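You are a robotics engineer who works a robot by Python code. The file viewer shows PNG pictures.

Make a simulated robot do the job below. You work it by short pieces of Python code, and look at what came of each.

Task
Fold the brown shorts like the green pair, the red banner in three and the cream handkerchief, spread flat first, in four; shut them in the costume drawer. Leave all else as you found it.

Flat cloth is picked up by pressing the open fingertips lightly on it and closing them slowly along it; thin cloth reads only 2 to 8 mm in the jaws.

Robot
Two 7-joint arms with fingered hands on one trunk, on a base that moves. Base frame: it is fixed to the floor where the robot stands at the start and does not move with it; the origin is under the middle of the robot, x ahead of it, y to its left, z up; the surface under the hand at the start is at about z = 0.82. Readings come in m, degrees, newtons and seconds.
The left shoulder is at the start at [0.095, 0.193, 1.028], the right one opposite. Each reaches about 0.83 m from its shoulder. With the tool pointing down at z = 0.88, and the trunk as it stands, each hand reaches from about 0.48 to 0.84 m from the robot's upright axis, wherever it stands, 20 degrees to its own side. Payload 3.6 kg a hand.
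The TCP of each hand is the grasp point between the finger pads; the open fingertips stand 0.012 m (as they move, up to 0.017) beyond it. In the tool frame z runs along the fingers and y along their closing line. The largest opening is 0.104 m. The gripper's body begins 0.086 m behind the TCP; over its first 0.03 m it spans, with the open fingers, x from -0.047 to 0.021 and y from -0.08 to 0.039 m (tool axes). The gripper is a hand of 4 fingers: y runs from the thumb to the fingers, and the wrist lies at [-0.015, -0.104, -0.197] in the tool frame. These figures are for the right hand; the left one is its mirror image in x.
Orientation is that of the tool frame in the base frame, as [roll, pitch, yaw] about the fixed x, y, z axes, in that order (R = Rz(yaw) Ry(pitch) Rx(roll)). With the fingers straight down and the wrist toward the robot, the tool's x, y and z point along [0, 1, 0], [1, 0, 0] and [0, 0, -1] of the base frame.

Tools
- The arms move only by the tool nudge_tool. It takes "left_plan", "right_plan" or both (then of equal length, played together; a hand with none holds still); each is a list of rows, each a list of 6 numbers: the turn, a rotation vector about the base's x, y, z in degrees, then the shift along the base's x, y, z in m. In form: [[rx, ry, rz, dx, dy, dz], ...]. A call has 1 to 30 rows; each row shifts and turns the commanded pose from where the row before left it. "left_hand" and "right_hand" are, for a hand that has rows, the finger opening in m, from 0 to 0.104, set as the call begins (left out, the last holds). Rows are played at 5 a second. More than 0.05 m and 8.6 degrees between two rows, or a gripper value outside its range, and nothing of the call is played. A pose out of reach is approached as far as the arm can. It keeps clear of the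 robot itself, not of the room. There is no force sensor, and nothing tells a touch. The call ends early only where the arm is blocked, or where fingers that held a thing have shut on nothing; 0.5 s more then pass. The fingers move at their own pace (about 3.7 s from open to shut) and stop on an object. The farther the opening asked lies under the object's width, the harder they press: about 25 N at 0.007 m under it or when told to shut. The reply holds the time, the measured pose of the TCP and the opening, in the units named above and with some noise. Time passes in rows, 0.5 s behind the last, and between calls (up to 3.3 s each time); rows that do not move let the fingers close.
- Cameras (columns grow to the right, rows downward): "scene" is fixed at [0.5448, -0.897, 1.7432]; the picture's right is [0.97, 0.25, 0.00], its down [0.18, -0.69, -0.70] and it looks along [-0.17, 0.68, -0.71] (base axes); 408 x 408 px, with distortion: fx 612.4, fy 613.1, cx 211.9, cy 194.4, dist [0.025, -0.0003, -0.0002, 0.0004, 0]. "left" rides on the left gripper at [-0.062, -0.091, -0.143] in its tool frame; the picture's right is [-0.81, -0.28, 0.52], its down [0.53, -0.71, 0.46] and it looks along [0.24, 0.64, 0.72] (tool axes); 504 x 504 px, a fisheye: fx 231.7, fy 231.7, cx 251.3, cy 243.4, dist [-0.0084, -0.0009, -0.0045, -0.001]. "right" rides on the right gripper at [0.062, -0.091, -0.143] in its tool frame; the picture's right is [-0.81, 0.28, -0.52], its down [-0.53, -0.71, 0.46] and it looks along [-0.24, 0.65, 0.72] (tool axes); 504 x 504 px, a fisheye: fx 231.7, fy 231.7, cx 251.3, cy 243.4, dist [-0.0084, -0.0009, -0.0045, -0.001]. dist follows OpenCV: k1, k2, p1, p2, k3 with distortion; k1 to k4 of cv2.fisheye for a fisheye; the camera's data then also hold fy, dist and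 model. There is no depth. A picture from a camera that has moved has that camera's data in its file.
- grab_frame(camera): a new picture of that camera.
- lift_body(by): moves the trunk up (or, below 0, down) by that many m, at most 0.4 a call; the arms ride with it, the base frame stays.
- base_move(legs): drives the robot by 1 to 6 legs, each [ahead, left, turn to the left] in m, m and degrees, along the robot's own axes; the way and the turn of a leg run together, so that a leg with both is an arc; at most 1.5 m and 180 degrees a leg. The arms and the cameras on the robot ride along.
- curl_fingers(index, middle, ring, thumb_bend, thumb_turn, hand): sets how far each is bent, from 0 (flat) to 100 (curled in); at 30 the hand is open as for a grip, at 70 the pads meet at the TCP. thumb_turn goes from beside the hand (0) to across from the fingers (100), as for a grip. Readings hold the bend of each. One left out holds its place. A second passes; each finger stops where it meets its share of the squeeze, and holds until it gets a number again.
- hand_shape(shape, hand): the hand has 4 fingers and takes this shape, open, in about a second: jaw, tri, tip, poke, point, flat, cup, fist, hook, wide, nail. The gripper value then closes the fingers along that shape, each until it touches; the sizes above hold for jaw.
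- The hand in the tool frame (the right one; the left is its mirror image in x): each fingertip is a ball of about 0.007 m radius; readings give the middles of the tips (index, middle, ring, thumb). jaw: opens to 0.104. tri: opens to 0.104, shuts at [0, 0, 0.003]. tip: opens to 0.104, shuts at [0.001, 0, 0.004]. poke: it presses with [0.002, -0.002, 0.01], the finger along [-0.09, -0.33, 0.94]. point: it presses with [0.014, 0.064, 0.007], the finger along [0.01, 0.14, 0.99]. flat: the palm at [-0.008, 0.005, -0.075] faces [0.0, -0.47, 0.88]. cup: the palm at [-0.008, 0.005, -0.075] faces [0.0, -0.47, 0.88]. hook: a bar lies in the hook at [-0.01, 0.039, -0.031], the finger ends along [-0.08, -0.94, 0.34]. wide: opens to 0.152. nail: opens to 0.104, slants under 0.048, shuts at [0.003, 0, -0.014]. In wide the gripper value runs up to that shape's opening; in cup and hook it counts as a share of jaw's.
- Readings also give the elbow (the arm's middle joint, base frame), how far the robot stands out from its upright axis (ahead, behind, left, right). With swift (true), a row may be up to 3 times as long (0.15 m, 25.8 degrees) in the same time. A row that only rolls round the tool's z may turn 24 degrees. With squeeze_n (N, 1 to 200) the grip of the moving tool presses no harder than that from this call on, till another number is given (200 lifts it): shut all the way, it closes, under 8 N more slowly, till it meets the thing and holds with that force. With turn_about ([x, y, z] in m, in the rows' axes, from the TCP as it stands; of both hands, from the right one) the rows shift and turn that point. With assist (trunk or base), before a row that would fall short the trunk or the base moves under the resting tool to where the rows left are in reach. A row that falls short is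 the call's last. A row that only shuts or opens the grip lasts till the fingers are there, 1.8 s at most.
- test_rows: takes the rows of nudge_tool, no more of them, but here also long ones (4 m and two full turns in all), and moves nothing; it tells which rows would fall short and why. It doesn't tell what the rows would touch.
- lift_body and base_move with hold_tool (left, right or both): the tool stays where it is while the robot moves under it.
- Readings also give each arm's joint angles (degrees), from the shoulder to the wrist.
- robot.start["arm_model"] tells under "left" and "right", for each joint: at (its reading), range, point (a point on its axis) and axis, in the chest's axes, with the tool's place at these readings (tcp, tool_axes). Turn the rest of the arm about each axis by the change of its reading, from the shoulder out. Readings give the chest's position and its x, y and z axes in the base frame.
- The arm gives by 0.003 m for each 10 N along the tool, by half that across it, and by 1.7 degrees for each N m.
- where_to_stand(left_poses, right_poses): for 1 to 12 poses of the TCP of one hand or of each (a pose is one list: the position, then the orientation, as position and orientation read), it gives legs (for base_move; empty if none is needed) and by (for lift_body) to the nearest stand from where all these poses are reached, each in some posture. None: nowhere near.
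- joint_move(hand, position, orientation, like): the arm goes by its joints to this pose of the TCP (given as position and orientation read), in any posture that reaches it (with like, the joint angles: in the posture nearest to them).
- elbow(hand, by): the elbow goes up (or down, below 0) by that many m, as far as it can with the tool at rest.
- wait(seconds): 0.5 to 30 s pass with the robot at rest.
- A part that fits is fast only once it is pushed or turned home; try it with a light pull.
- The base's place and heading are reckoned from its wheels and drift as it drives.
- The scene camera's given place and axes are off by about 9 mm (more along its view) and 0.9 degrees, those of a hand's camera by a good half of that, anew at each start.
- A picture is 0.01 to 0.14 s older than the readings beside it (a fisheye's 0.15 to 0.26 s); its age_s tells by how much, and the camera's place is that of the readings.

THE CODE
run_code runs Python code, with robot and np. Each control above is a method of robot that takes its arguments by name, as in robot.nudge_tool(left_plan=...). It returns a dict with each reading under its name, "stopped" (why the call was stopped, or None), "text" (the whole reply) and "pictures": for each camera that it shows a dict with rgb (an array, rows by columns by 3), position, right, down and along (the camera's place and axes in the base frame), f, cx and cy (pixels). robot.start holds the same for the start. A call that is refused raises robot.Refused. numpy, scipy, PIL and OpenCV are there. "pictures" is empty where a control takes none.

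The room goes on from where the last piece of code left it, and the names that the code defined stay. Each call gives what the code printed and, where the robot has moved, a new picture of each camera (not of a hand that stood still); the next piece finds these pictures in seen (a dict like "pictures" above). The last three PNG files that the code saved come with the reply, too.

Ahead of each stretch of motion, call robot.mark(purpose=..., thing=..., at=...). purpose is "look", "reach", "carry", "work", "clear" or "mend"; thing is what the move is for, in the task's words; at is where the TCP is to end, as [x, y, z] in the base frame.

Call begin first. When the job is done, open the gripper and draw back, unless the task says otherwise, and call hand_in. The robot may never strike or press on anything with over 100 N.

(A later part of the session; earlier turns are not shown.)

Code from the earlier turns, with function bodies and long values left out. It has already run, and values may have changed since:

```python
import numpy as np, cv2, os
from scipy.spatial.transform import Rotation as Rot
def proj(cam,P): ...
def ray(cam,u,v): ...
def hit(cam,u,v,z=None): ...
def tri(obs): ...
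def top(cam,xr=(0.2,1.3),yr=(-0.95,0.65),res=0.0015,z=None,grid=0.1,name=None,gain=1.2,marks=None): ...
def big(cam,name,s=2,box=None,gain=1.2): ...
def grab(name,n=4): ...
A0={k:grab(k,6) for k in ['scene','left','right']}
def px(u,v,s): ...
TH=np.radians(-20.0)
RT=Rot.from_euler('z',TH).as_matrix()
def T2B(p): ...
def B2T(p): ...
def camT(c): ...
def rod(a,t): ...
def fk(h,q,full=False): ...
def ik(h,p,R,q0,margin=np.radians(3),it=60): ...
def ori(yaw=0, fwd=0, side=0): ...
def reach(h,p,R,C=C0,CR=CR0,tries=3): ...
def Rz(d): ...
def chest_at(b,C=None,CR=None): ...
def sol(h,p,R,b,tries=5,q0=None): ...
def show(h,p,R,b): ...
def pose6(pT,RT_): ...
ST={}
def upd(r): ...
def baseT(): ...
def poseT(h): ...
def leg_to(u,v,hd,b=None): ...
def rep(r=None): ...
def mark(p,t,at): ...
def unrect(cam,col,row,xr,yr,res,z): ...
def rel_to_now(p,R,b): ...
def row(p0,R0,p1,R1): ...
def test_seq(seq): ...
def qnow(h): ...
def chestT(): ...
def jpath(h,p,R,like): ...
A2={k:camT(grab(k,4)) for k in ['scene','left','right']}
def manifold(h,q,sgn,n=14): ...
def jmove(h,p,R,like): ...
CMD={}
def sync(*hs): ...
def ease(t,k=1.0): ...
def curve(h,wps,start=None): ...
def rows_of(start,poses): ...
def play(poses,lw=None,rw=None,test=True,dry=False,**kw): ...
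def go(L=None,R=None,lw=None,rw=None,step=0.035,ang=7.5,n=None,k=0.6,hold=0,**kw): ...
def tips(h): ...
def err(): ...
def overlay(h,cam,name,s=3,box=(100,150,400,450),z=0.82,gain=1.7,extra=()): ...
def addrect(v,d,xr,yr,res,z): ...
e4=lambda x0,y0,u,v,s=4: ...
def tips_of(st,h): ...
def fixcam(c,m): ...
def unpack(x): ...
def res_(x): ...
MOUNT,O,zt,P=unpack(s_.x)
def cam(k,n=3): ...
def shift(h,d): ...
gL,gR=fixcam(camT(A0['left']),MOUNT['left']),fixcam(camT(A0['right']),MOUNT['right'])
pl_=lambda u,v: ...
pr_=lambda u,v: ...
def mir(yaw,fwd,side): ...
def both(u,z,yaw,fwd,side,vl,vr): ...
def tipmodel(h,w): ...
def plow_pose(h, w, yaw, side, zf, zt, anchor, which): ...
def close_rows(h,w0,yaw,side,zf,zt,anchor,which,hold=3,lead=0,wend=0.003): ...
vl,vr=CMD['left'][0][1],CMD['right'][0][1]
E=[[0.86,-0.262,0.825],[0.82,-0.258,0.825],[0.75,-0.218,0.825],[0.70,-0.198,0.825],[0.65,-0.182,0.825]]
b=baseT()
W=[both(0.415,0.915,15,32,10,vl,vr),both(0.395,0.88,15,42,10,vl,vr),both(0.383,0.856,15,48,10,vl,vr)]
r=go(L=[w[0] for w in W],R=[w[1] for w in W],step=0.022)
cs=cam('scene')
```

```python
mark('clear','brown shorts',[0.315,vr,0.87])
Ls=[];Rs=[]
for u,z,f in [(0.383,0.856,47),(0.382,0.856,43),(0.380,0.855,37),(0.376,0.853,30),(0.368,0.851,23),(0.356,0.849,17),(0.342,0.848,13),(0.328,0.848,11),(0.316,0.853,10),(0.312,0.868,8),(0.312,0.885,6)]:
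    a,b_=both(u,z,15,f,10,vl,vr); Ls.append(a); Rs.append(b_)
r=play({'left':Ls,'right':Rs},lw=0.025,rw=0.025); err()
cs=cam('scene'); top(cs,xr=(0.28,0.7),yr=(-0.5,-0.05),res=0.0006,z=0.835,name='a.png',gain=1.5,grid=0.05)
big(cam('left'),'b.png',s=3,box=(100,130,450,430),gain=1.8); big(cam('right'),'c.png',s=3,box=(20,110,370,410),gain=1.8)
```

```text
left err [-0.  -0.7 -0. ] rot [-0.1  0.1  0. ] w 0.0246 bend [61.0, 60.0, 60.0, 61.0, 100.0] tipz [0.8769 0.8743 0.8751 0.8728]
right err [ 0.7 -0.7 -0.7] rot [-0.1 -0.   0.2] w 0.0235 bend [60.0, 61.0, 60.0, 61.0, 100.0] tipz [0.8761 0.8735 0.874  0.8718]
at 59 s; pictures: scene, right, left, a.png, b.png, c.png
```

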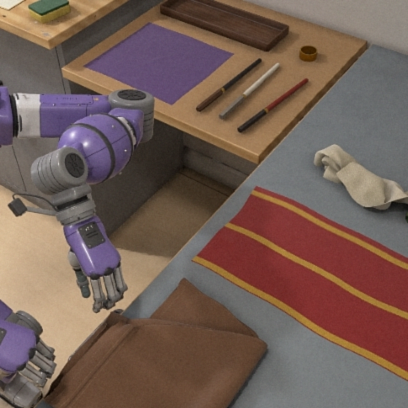

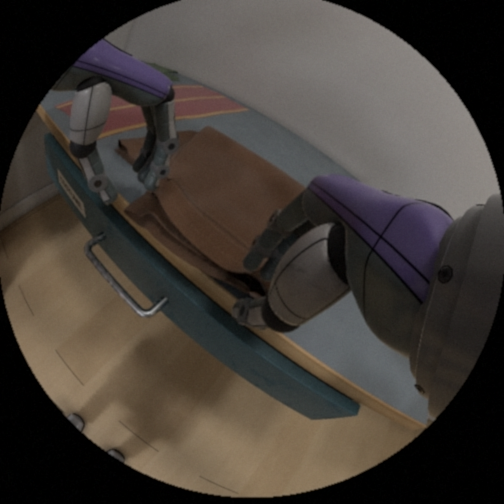

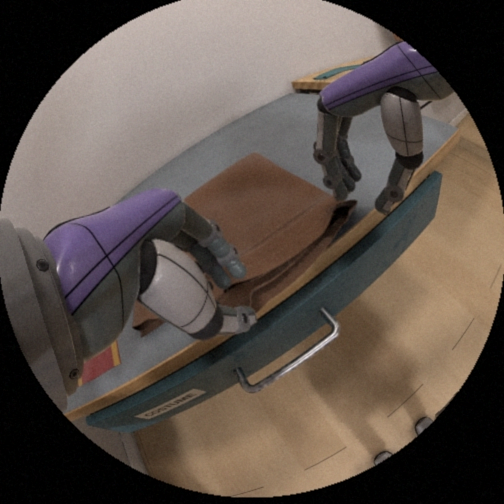

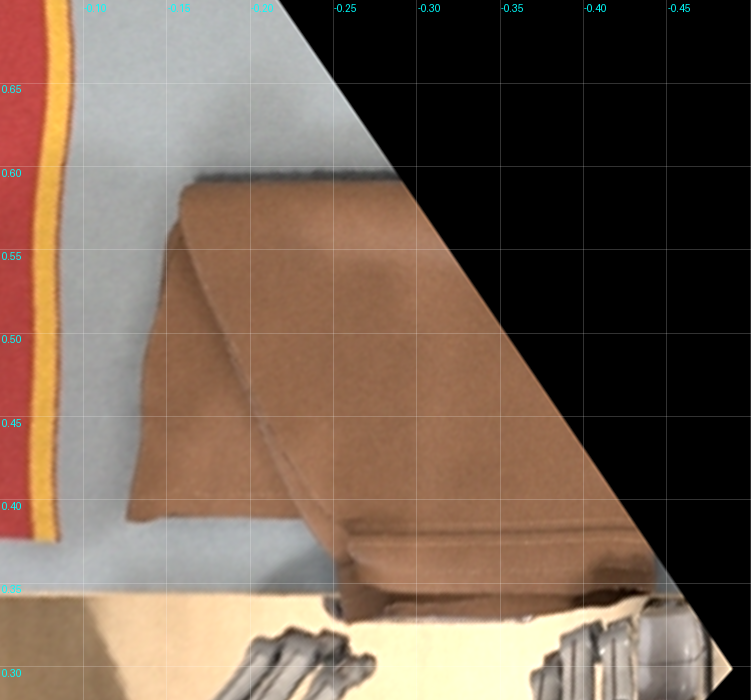

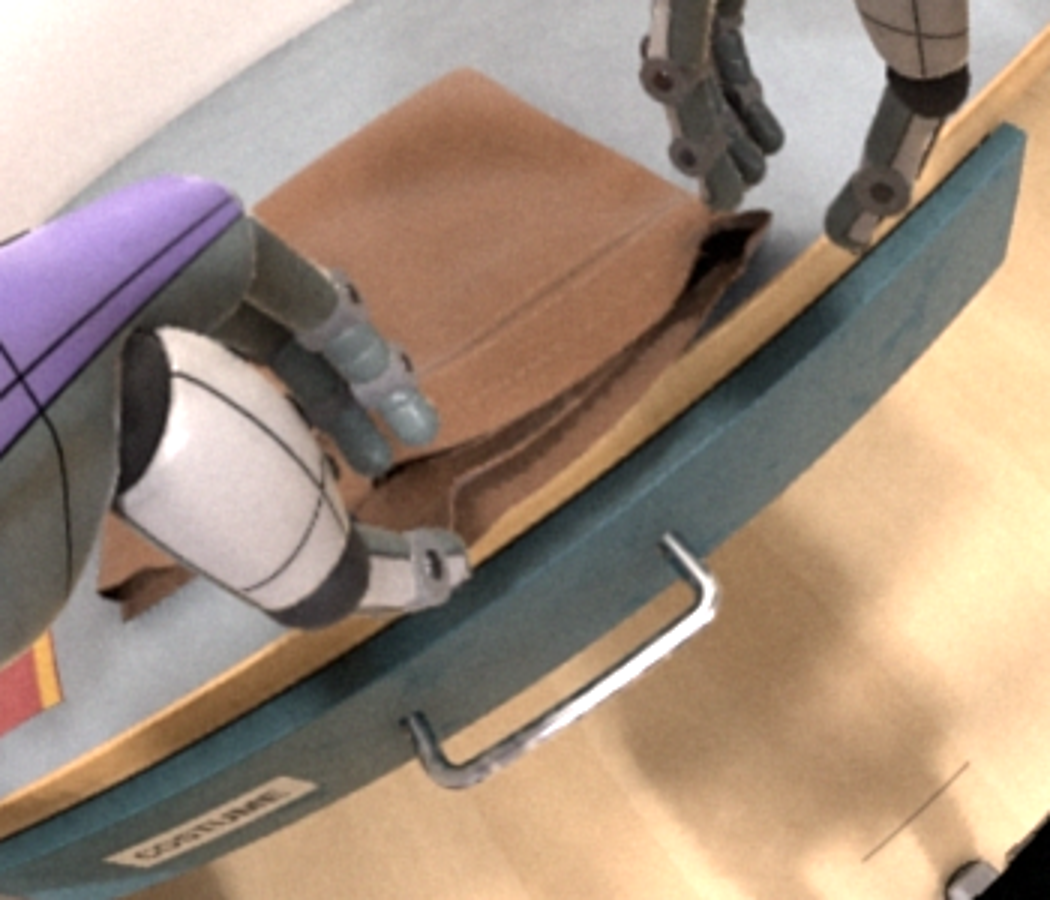

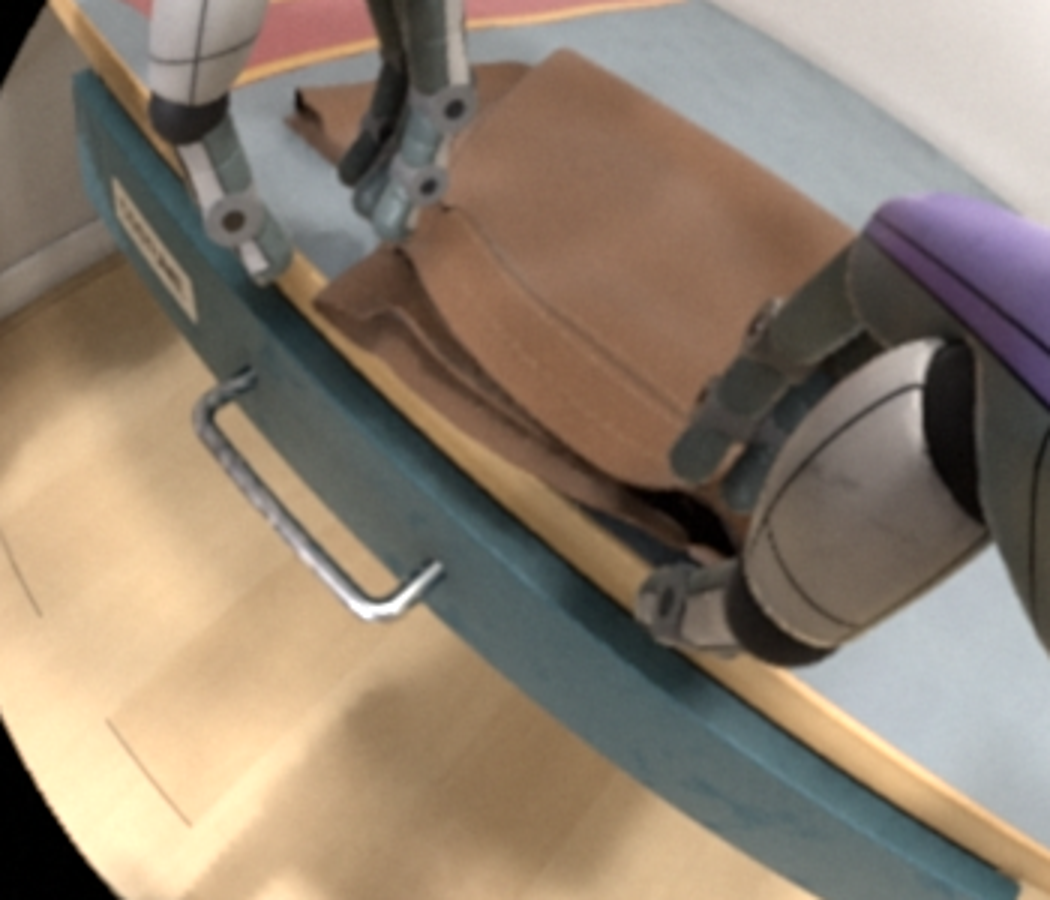

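```python
cl,cr_,cs=cam('left'),cam('right'),cam('scene'); D0=(cl,cr_,cs)
fl=lambda u,v:e4(100,130,u,v,3); fr=lambda u,v:e4(20,110,u,v,3)
for n,a,b in [('post L root',(410,718),(247,376)),('post R root',(668,540),(437,567)),('bar L',(443,773),(205,412)),('bar R',(708,597),(378,608)),('label TR',(282,778),(190,268))]:
    p,e=tri([(cl,*fl(*a)),(cr_,*fr(*b))]); print(n,np.round(p,3),np.round(e,4))
print('front top R',tri([(cl,*fl(1024,135)),(cr_,357,414)]),'bottom R',tri([(cl,*fl(1010,260)),(cr_,312,419)]))
print('front top L',tri([(cl,88,425),(cr_,*fr(74,75))]))
print('side table corner',tri([(fixcam(camT(A0['scene']),MOUNT['scene']),*px(672,404,2.6)),(gL,*px(812,858,2.2))]))
bl,br=0.14,-0.058
for ub in [0.12,0.10]:
    b0=(ub,-0.02,0); b1=(ub-0.2,-0.02,0)
    seq=[(b0,*both(0.78,0.93,0,0,0,bl,br)),(b0,*both(0.884,0.83,0,1,0,bl,br)),(b0,*both(0.83,0.9,0,15,0,bl,br)),(b1,*both(0.60,0.845,0,48,0,bl,br)),(b1,*both(0.53,0.84,0,10,0,bl,br)),(b1,*both(0.40,0.83,0,0,0,bl,br)),(b1,*both(0.45,0.9,0,-10,0,bl,br)),(b0,*both(0.69,0.85,0,-42,0,bl,br)),(b0,*both(0.76,0.85,0,-10,0,bl,br))]
    print(test_seq(seq).split('\nleft fing')[0])
```

```text
post L root [ 0.322 -0.21   0.732] [0.002 0.002]
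post R root [ 0.319 -0.353  0.731] [0.0001 0.0001]
bar L [ 0.293 -0.208  0.724] [0.0015 0.0015]
bar R [ 0.285 -0.348  0.733] [0.0001 0.0001]
label TR [ 0.321 -0.152  0.762] [0.002 0.002]
front top R (array([ 0.3148497 , -0.66049399,  0.77520381]), [0.0007256671265916258, 0.0007251468128968244]) bottom R (array([ 0.30551687, -0.64691267,  0.68948686]), [0.0023769048893047375, 0.0023768477434341503])
front top L (array([0.33518062, 0.09473439, 0.77840184]), [0.0002909316821505125, 0.00029309448079738176])
side table corner (array([0.31894486, 0.25742796, 0.81997525]), [0.0010928234351800623, 0.0010942569382398403])
every row is in reach
every row is in reach
at 59 s; pictures: scene
```

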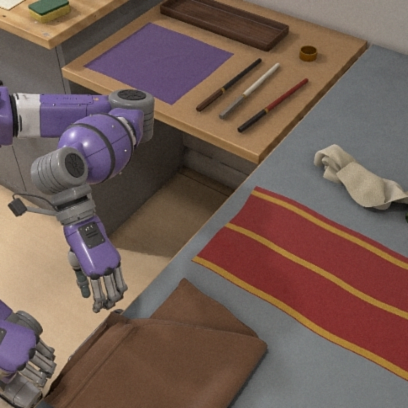

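```python
b0=(0.11,-0.02,0)
a,b_=both(0.76,0.93,0,0,0,bl,br)
mark('reach','red banner',[0.884,br,0.83])
r=go(L=[rel_to_now(*a,b0)],R=[rel_to_now(*b_,b0)],lw=0.036,rw=0.036,step=0.045,ang=8.3)
r=upd(robot.base_move(legs=[leg_to(*b0)])); rep(r); sync()
cs,cr_,cl=cam('scene'),cam('right'),cam('left'); B0=(cl,cr_,cs)
ZT=0.8212
top(cl,xr=(0.6,1.0),yr=(-0.2,0.55),res=0.0007,z=0.822,name='a.png',gain=1.5,grid=0.05)
top(cr_,xr=(0.6,1.0),yr=(-0.2,0.55),res=0.0007,z=0.822,name='b.png',gain=1.7,grid=0.05)
```

```text
t 64.5 base [ 0.114 -0.028 -1.   ] chest [ 0.191 -0.031  1.04 ] bow 36.4
left [0.7652 0.1201 0.9297] z [-0.  0. -1.] y [ 1.   -0.02 -0.  ] w 0.0349 q [121.5, 38.2, -64.5, 90.9, 58.4, -87.6, 45.9] elb [0.47 0.33 1.02]
right [ 0.7619 -0.0779  0.9298] z [-0.  0. -1.] y [ 1.   -0.02 -0.  ] w 0.0331 q [132.8, 23.2, -81.3, 84.7, 62.5, -83.8, 60.8] elb [ 0.5  -0.32  1.07]
at 65 s; pictures: scene, right, left, a.png, b.png
```

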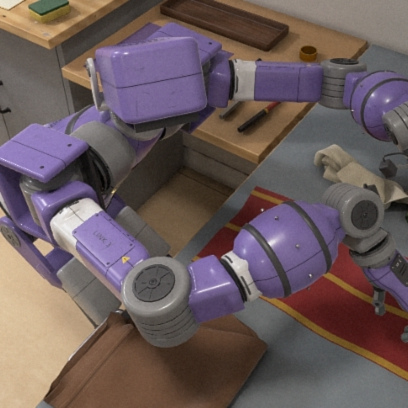

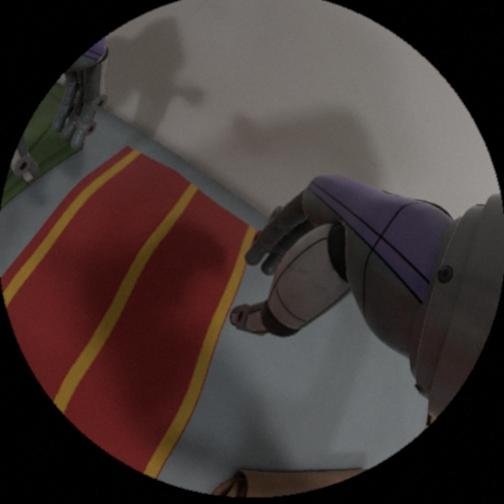

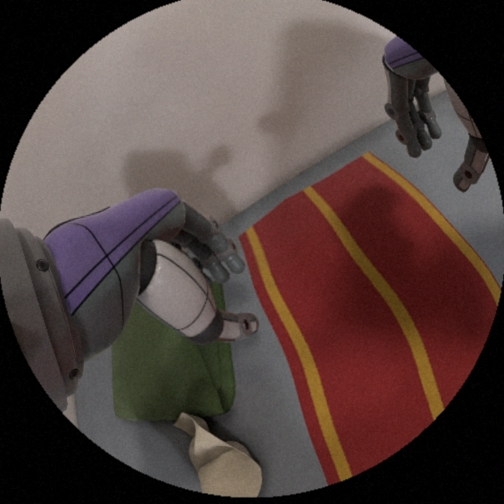

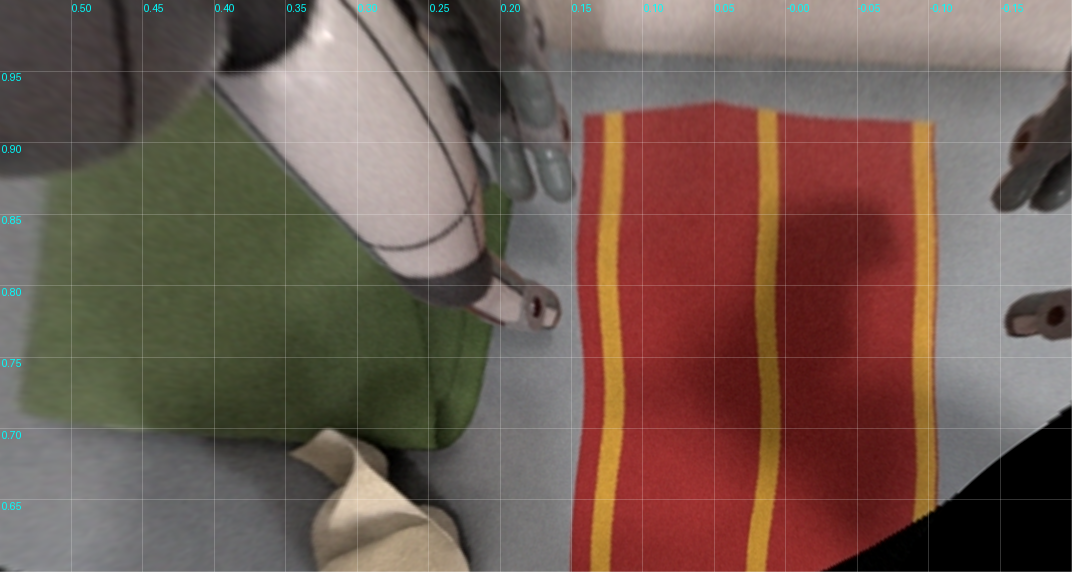

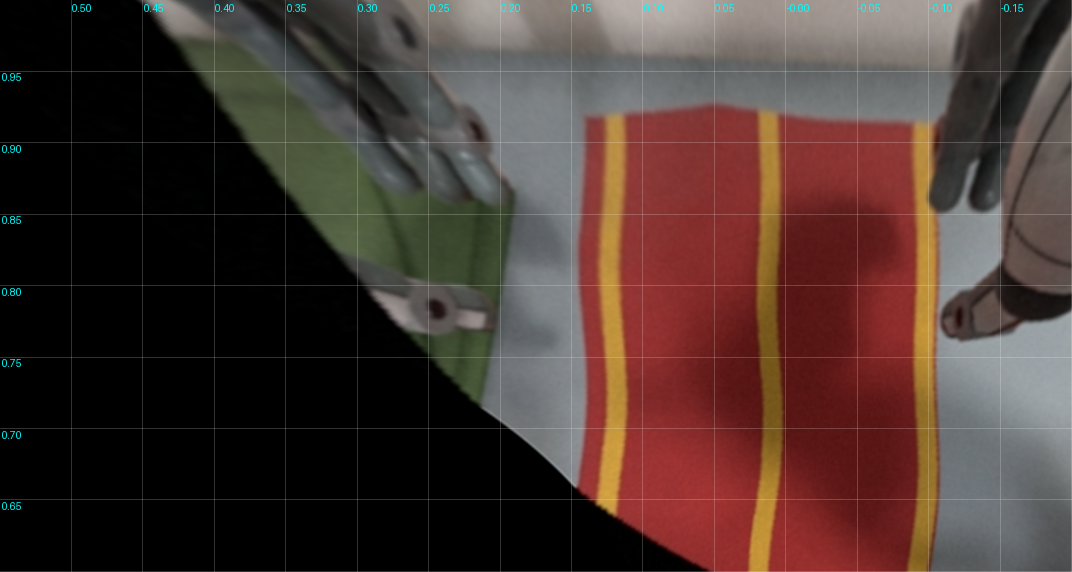

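```python
SC={k:v for k,v in fixcam(camT(A0['scene']),MOUNT['scene']).items() if k!='rgb'}
TOFF=np.zeros(3)
def P2T(p): return np.asarray(p,float)@RT+TOFF
def T2P(p): return (np.asarray(p,float)-TOFF)@RT.T
def redrift(p_seen,p_true,deg):
    # the table appears turned by deg; the point seen at p_seen truly is p_true
    global TH,RT,TOFF
    pb=T2P([p_seen[0],p_seen[1],0]); keep={h:(T2P(CMD[h][0]),RT@CMD[h][1]) for h in CMD}
    TH+=np.radians(deg); RT=Rz(np.degrees(TH)); TOFF=np.array([p_true[0],p_true[1],0])-pb@RT
    for h in keep: CMD[h]=(P2T(keep[h][0]),RT.T@keep[h][1])
def camT(c):
    c=dict(c); c['position']=P2T(c['position'])
    for k in ['right','down','along']: c[k]=B2T(c[k])
    return c
def cam(k,n=3):
    g=grab(k,n)
    return dict(SC,rgb=g['rgb']) if k=='scene' else fixcam(camT(g),MOUNT[k])
def baseT():
    b=ST['robot x, y, heading']; p=P2T([b[0],b[1],0]); return np.array([p[0],p[1],b[2]-np.degrees(TH)])
def poseT(h): return P2T(ST[h+'_position']), RT.T@Rot.from_euler('xyz',ST[h+'_orientation'],degrees=True).as_matrix()
def chestT(): return P2T(ST['chest position']), RT.T@np.array(ST['chest axes']).T
def pose6(pT,RT_): return list(map(float,np.r_[T2P(pT),Rot.from_matrix(RT@RT_).as_euler('xyz',degrees=True)]))
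def mark(p,t,at): robot.mark(purpose=p,thing=t,at=[float(x) for x in T2P(at)])
def rep(r=None):
    if r is not None and r.get('stopped'): print('STOPPED',r['stopped'])
    print('t',ST['time_s'],'base',np.round(baseT(),3),'chest',np.round(P2T(ST['chest position']),3),'bow',round(float(np.degrees(np.arcsin(-ST['chest axes'][0][2]))),1))
    for h in['left','right']:
        p,R=poseT(h); print(h,np.round(p,4),'z',np.round(R[:,2],2),'y',np.round(R[:,1],2),'w',ST[h+'_width'],'q',ST[h+'_joint angles'],'elb',np.round(P2T(ST[h+'_elbow']),2))
redrift((0.9165,0.018),(0.914,0.040),-1.4); rep()
top(cam('right'),xr=(0.55,1.0),yr=(-0.2,0.3),res=0.0006,z=0.822,name='a.png',gain=1.7,grid=0.05)
top(cam('left'),xr=(0.55,1.0),yr=(-0.2,0.45),res=0.0006,z=0.822,name='b.png',gain=1.5,grid=0.05)
top(dict(SC,rgb=A2['scene']['rgb']),xr=(0.3,0.85),yr=(-0.2,0.45),res=0.0006,z=0.822,name='c.png',gain=1.3,grid=0.05)
```

```text
t 64.5 base [ 0.113 -0.025  0.4  ] chest [ 0.19  -0.027  1.04 ] bow 36.4
left [0.7602 0.1384 0.9297] z [-0. -0. -1.] y [ 1.    0.01 -0.  ] w 0.0349 q [121.5, 38.2, -64.5, 90.9, 58.4, -87.6, 45.9] elb [0.46 0.34 1.02]
right [ 0.7618 -0.0597  0.9298] z [-0. -0. -1.] y [ 1.    0.01 -0.  ] w 0.0331 q [132.8, 23.2, -81.3, 84.7, 62.5, -83.8, 60.8] elb [ 0.5  -0.31  1.07]
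at 65 s; pictures: a.png, b.png, c.png
```

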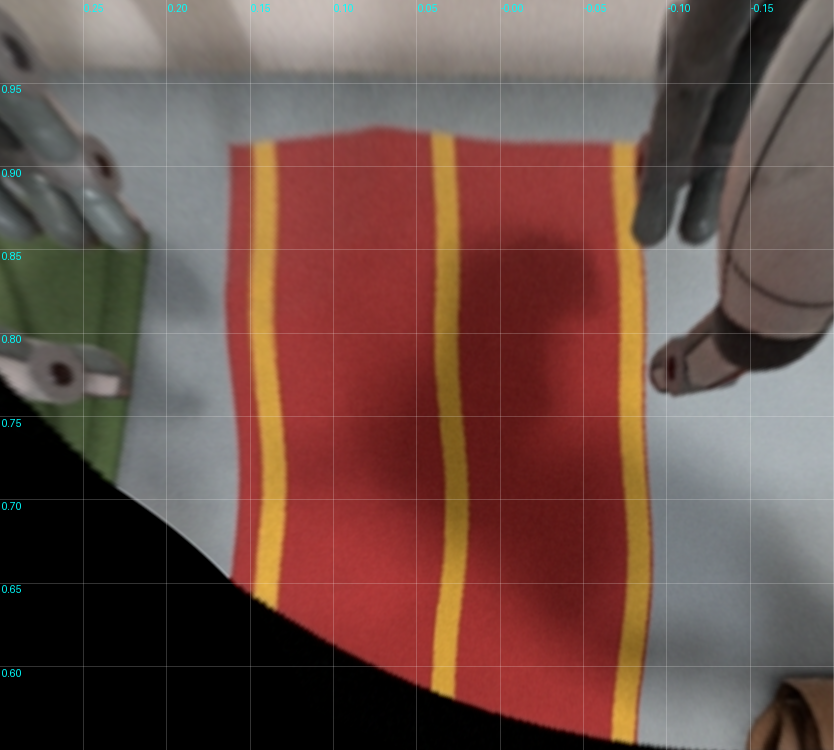

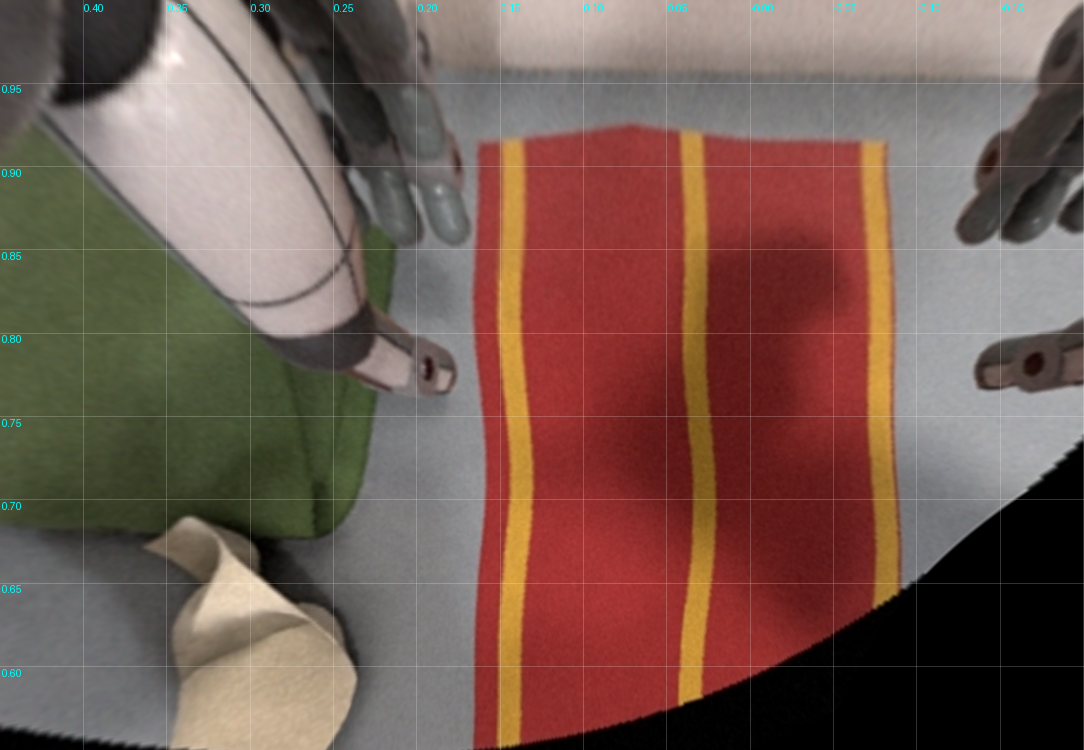

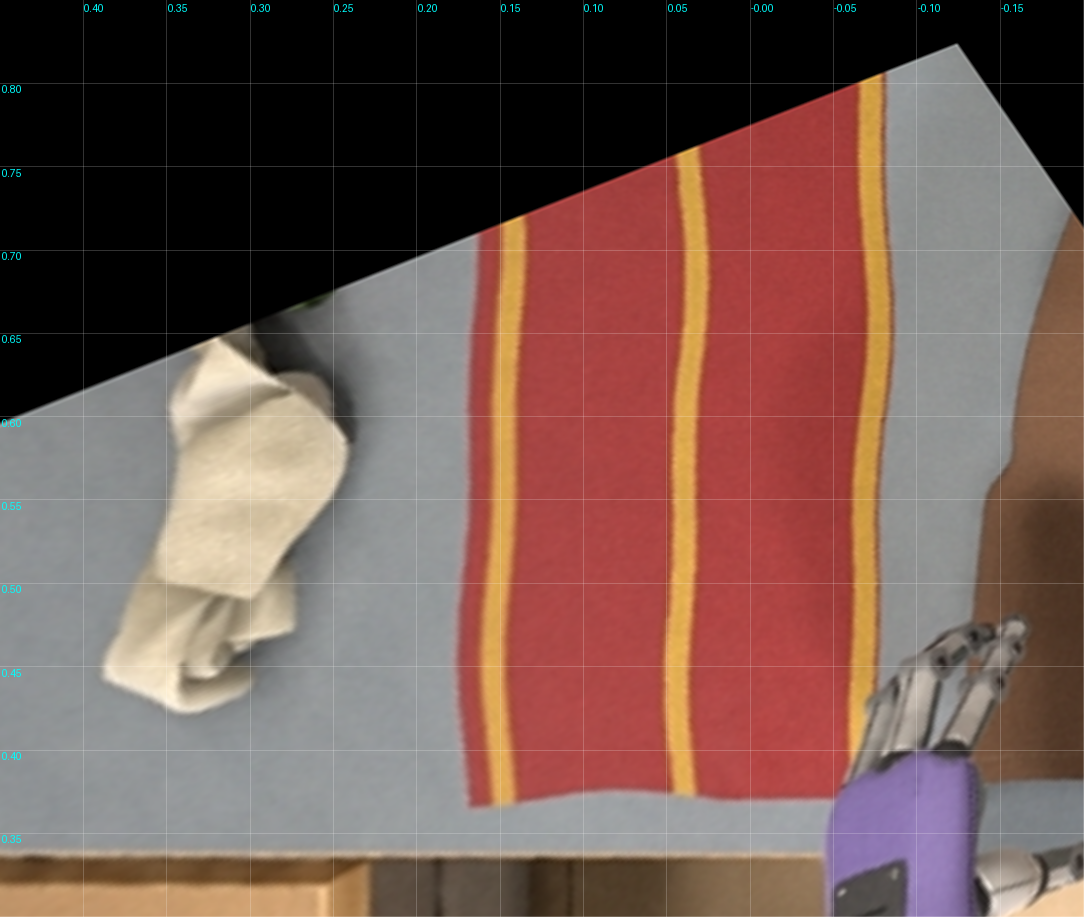

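```python
bl,br=0.136,-0.057
GL=plow_pose('left',0.035,0,0,0.8197,0.8197,(0.860,bl),3); GR=plow_pose('right',0.034,0,0,0.8197,0.8197,(0.861,br),3)
print(GL[0],GL[2])
r=go(L=[(GL[0]+[-0.02,0,0.045],GL[1]),(GL[0]+[0,0,0.015],GL[1]),GL[:2]],R=[(GR[0]+[-0.02,0,0.045],GR[1]),(GR[0]+[0,0,0.015],GR[1]),GR[:2]],step=0.03,k=1.0); err()
def errz(h): return poseT(h)[0][2]-CMD[h][0][2]
if r is not None and min(errz('left'),errz('right'))>0.001:
    mark('work','red banner',[0.868,br,0.831])
    Ls=close_rows('left',0.035,0,0,0.8197,0.8197,(0.860,bl),3); Rs=close_rows('right',0.035,0,0,0.8197,0.8197,(0.861,br),3)
    r=play({'left':Ls,'right':Rs},lw=0.0,rw=0.0); err()
big(cam('left'),'a.png',s=3,box=(130,100,450,400),gain=1.8); big(cam('right'),'b.png',s=3,box=(30,80,350,380),gain=1.8)
```

```text
[0.88541273 0.136      0.83036648] 1.5
left err [0.3 0.7 2.4] rot [-0.   0.3  0.3] w 0.0354 bend [56.0, 56.0, 56.0, 57.0, 100.0] tipz [0.8221 0.8222 0.8259 0.822 ]
right err [-0.1  0.9  2.9] rot [0.1 0.2 0.3] w 0.0334 bend [56.0, 56.0, 56.0, 58.0, 100.0] tipz [0.8232 0.823  0.8257 0.8226]
left err [0.7 0.6 1.5] rot [ 0.1 -0.1  0.1] w 0.0 bend [70.0, 72.0, 72.0, 70.0, 100.0] tipz [0.8214 0.8224 0.8245 0.8227]
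right err [0.7 1.5 2.3] rot [-0.1 -0.   0.2] w 0.0 bend [69.0, 72.0, 72.0, 70.0, 100.0] tipz [0.8213 0.8215 0.8259 0.8229]
at 69 s; pictures: scene, right, left, a.png, b.png
```

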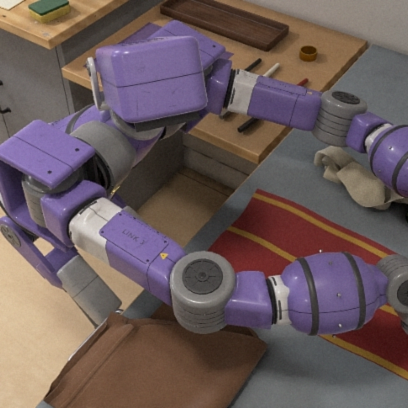

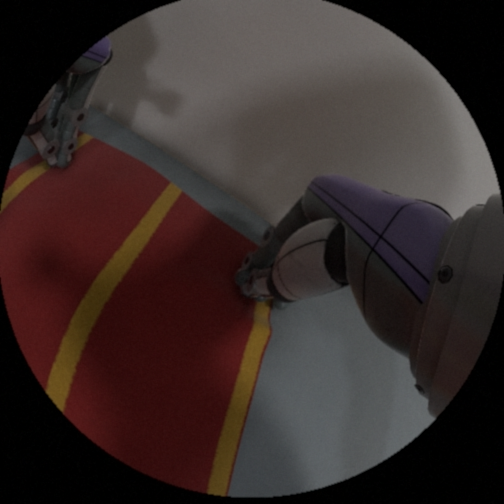

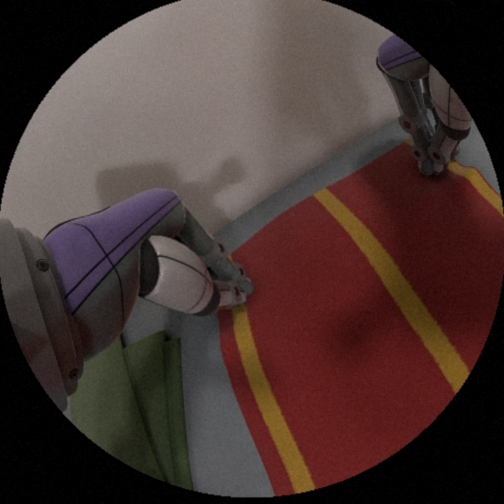

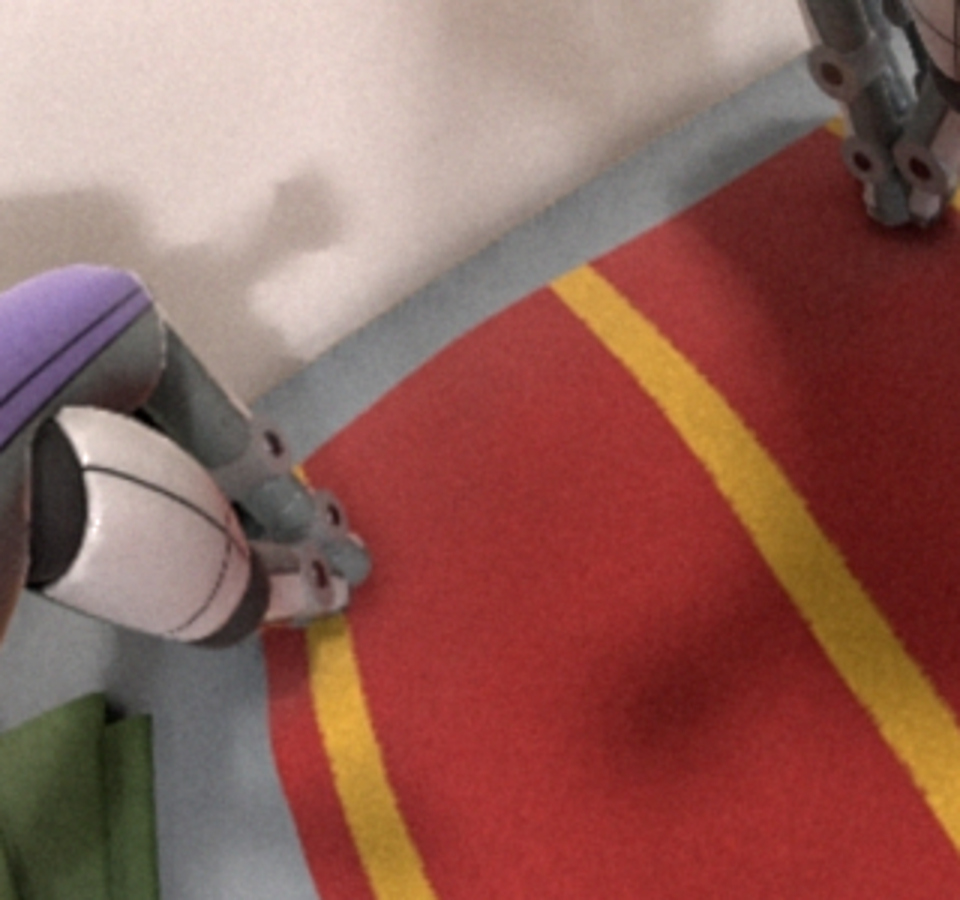

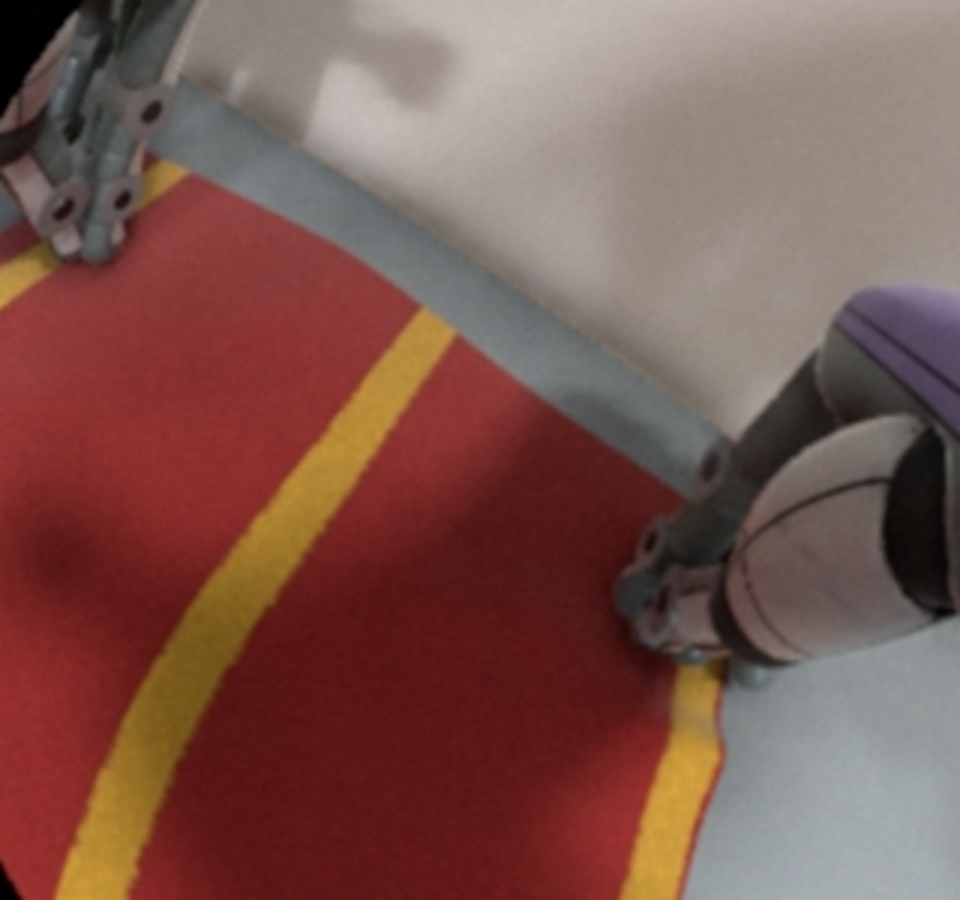

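```python
top(cam('right'),xr=(0.7,1.0),yr=(-0.15,0.25),res=0.0004,z=0.822,name='a.png',gain=2.2,grid=0.02,marks=np.vstack([tips('left'),tips('right')]))
top(cam('left'),xr=(0.7,1.0),yr=(-0.15,0.25),res=0.0004,z=0.822,name='b.png',gain=1.9,grid=0.02,marks=np.vstack([tips('left'),tips('right')]))
top(cam('scene'),xr=(0.3,0.85),yr=(-0.2,0.45),res=0.0007,z=0.822,name='c.png',gain=1.3,grid=0.05)
```

```text
at 69 s; pictures: a.png, b.png, c.png
```

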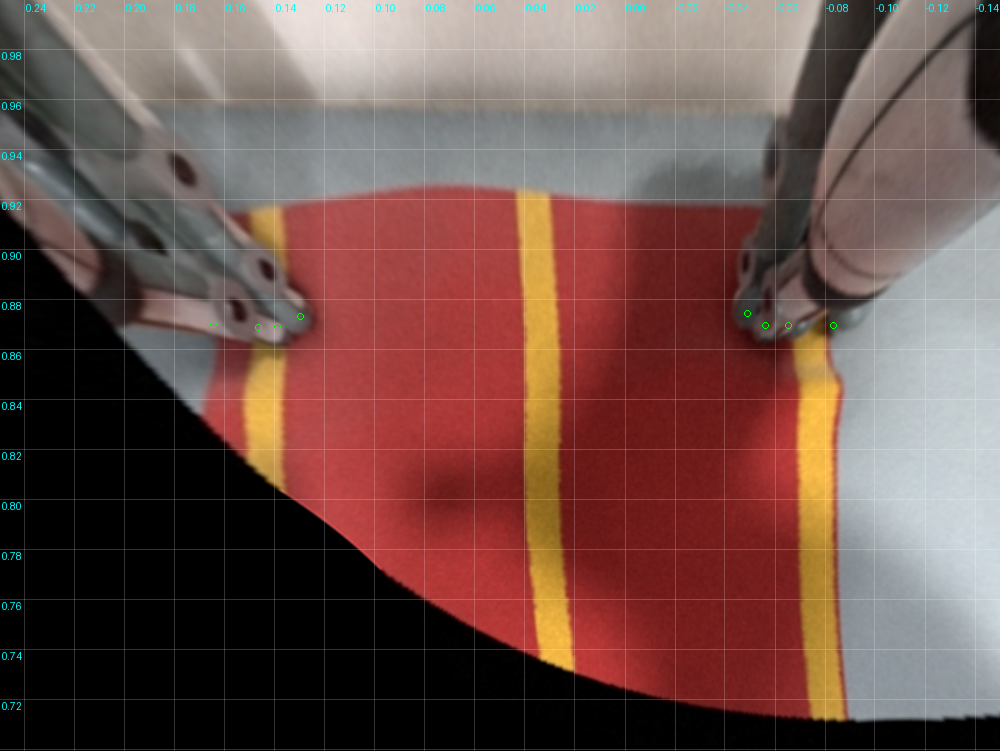

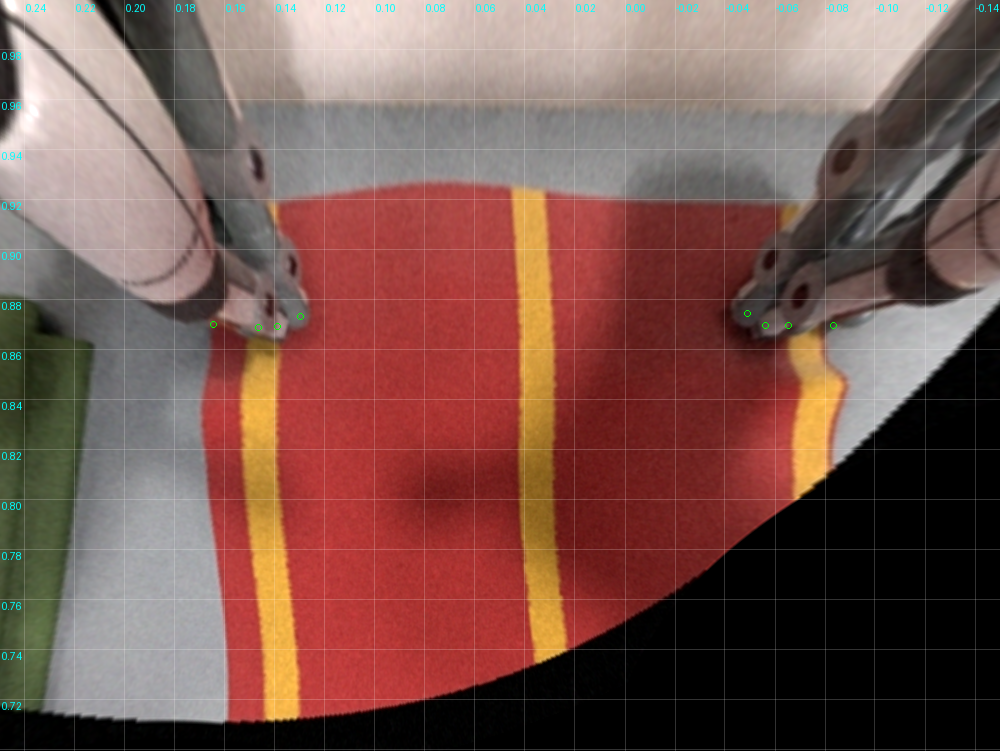

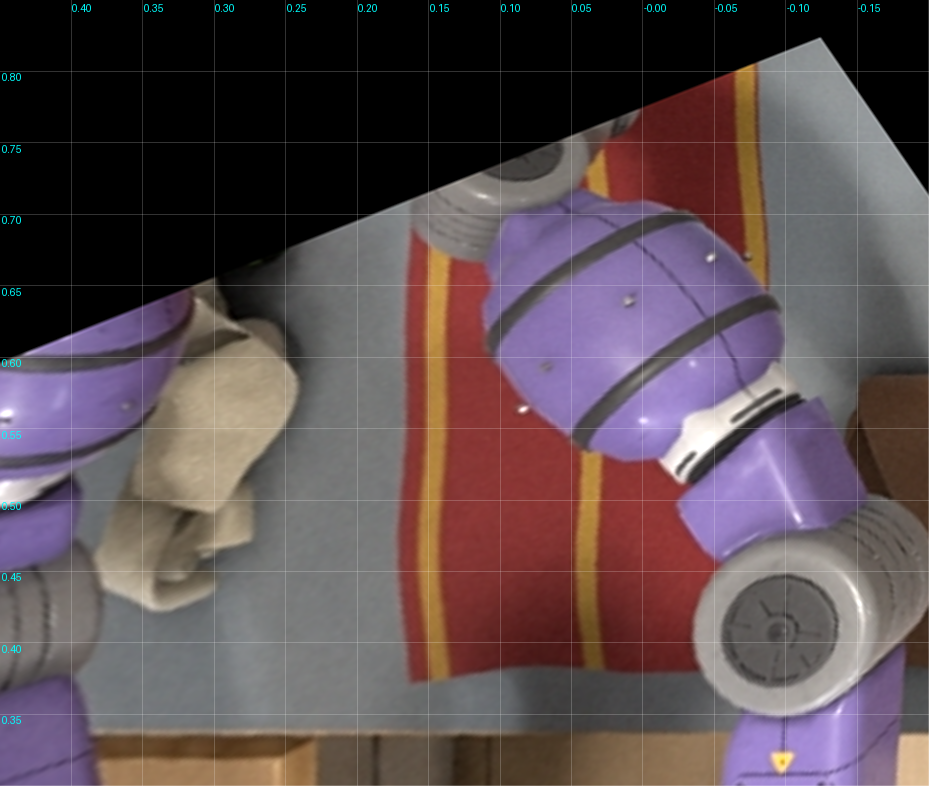

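```python
mark('mend','red banner',[0.87,br,0.831])
bl,br=0.134,-0.054
GL=plow_pose('left',0.072,0,0,0.8197,0.8197,(0.826,bl),3); GR=plow_pose('right',0.072,0,0,0.8197,0.8197,(0.827,br),3)
up=lambda G,d:(G[0]+[0,0,d],G[1])
r=go(L=[up(GL,0.014)],R=[up(GR,0.014)],n=2,k=0)
seq=[0.014]*10+[0.011,0.006,0.002,0.0]
r=play({'left':[up(GL,d) for d in seq],'right':[up(GR,d) for d in seq]},lw=0.072,rw=0.072); err(); print(np.round(tips('left'),3),np.round(tips('right'),3))
big(cam('left'),'a.png',s=3,box=(130,100,450,400),gain=1.8); big(cam('right'),'b.png',s=3,box=(30,80,350,380),gain=1.8)
```

```text
left err [-0.4  0.1  1.6] rot [-0.1 -0.3  0.1] w 0.069 bend [43.0, 42.0, 42.0, 44.0, 99.0] tipz [0.8221 0.8217 0.8253 0.8222]
right err [-0.1  0.1  1.8] rot [-0.1  0.   0.1] w 0.0712 bend [42.0, 43.0, 42.0, 43.0, 99.0] tipz [0.822  0.822  0.8259 0.822 ]
[[0.912 0.128 0.829]
 [0.913 0.144 0.829]
 [0.913 0.161 0.832]
 [0.826 0.134 0.829]] [[ 0.914 -0.047  0.829]
 [ 0.914 -0.066  0.829]
 [ 0.914 -0.081  0.833]
 [ 0.828 -0.053  0.829]]
at 75 s; pictures: scene, right, left, a.png, b.png
```

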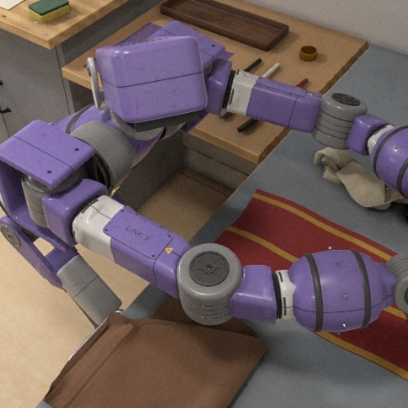

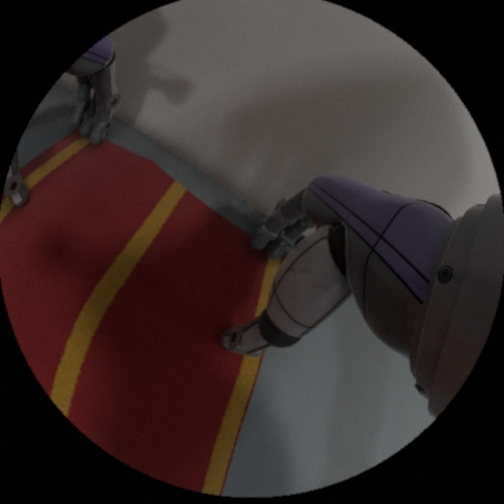

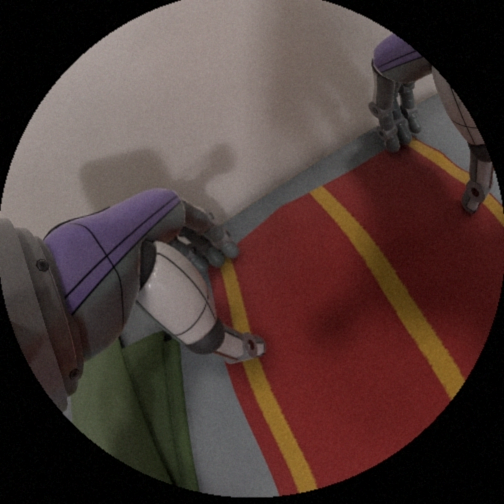

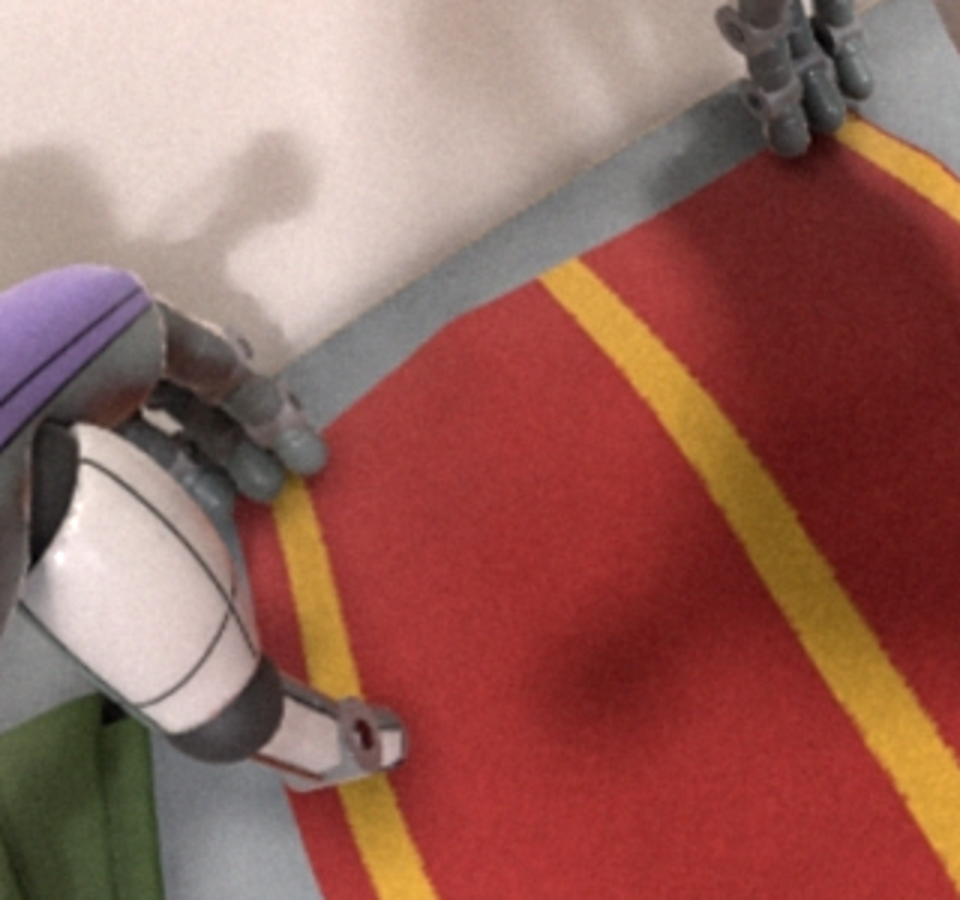

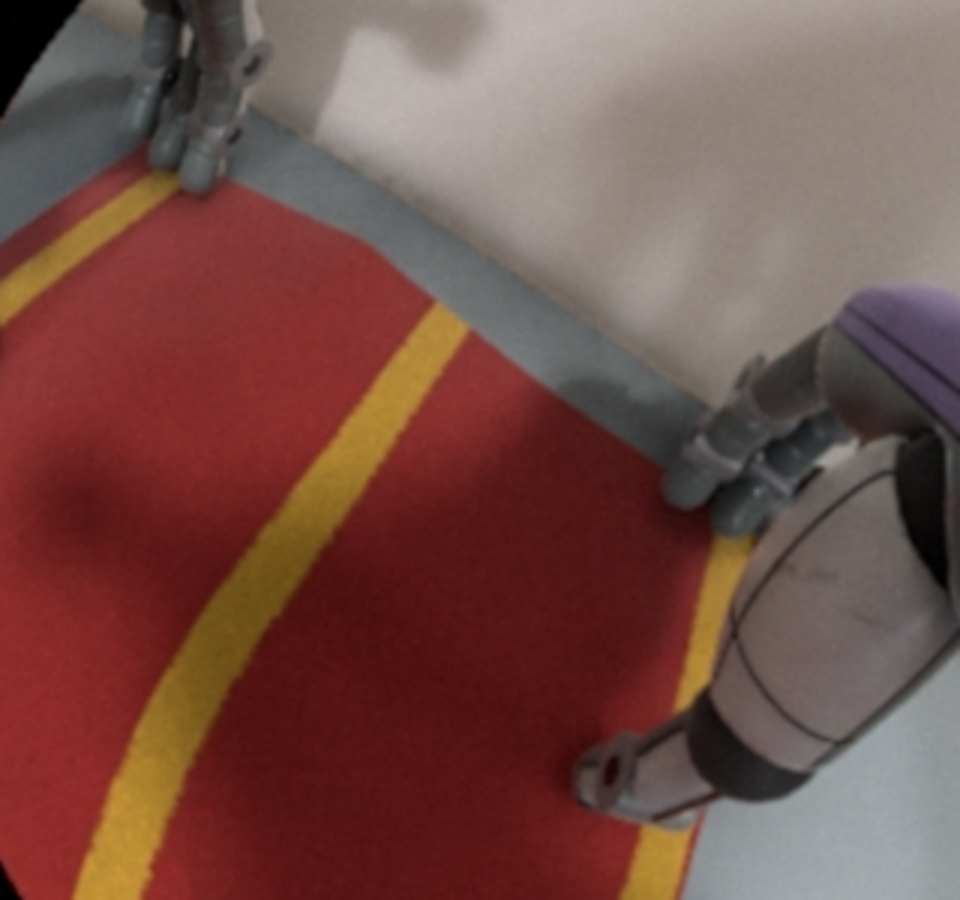

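```python
mark('work','red banner',[0.836,br,0.831])
def cr_rows(h,w0,w1,yaw,side,zf,zt,anchor,which,hold=0):
    n=int(np.ceil((w0-w1)/0.0056)); ws=list(np.linspace(w0,w1,n+1)[1:])+[w1]*hold
    return [plow_pose(h,w,yaw,side,zf,zt,anchor,which)[:2] for w in ws]
r=play({'left':cr_rows('left',0.071,0.045,0,0,0.8195,0.8195,(0.826,bl),3),'right':cr_rows('right',0.071,0.045,0,0,0.8195,0.8195,(0.827,br),3)},lw=0.045,rw=0.045); err()
big(cam('left'),'a.png',s=3,box=(130,100,450,400),gain=1.8); big(cam('right'),'b.png',s=3,box=(30,80,350,380),gain=1.8)
```

```text
left err [-1.   0.3  0.4] rot [-0.1  0.2  0.1] w 0.0274 bend [66.0, 62.0, 62.0, 62.0, 100.0] tipz [0.8218 0.8211 0.824  0.8231]
right err [0.3 0.3 2.7] rot [0.2 0.3 0.2] w 0.0442 bend [53.0, 53.0, 53.0, 53.0, 100.0] tipz [0.822  0.8225 0.8274 0.8225]
at 77 s; pictures: scene, right, left, a.png, b.png
```

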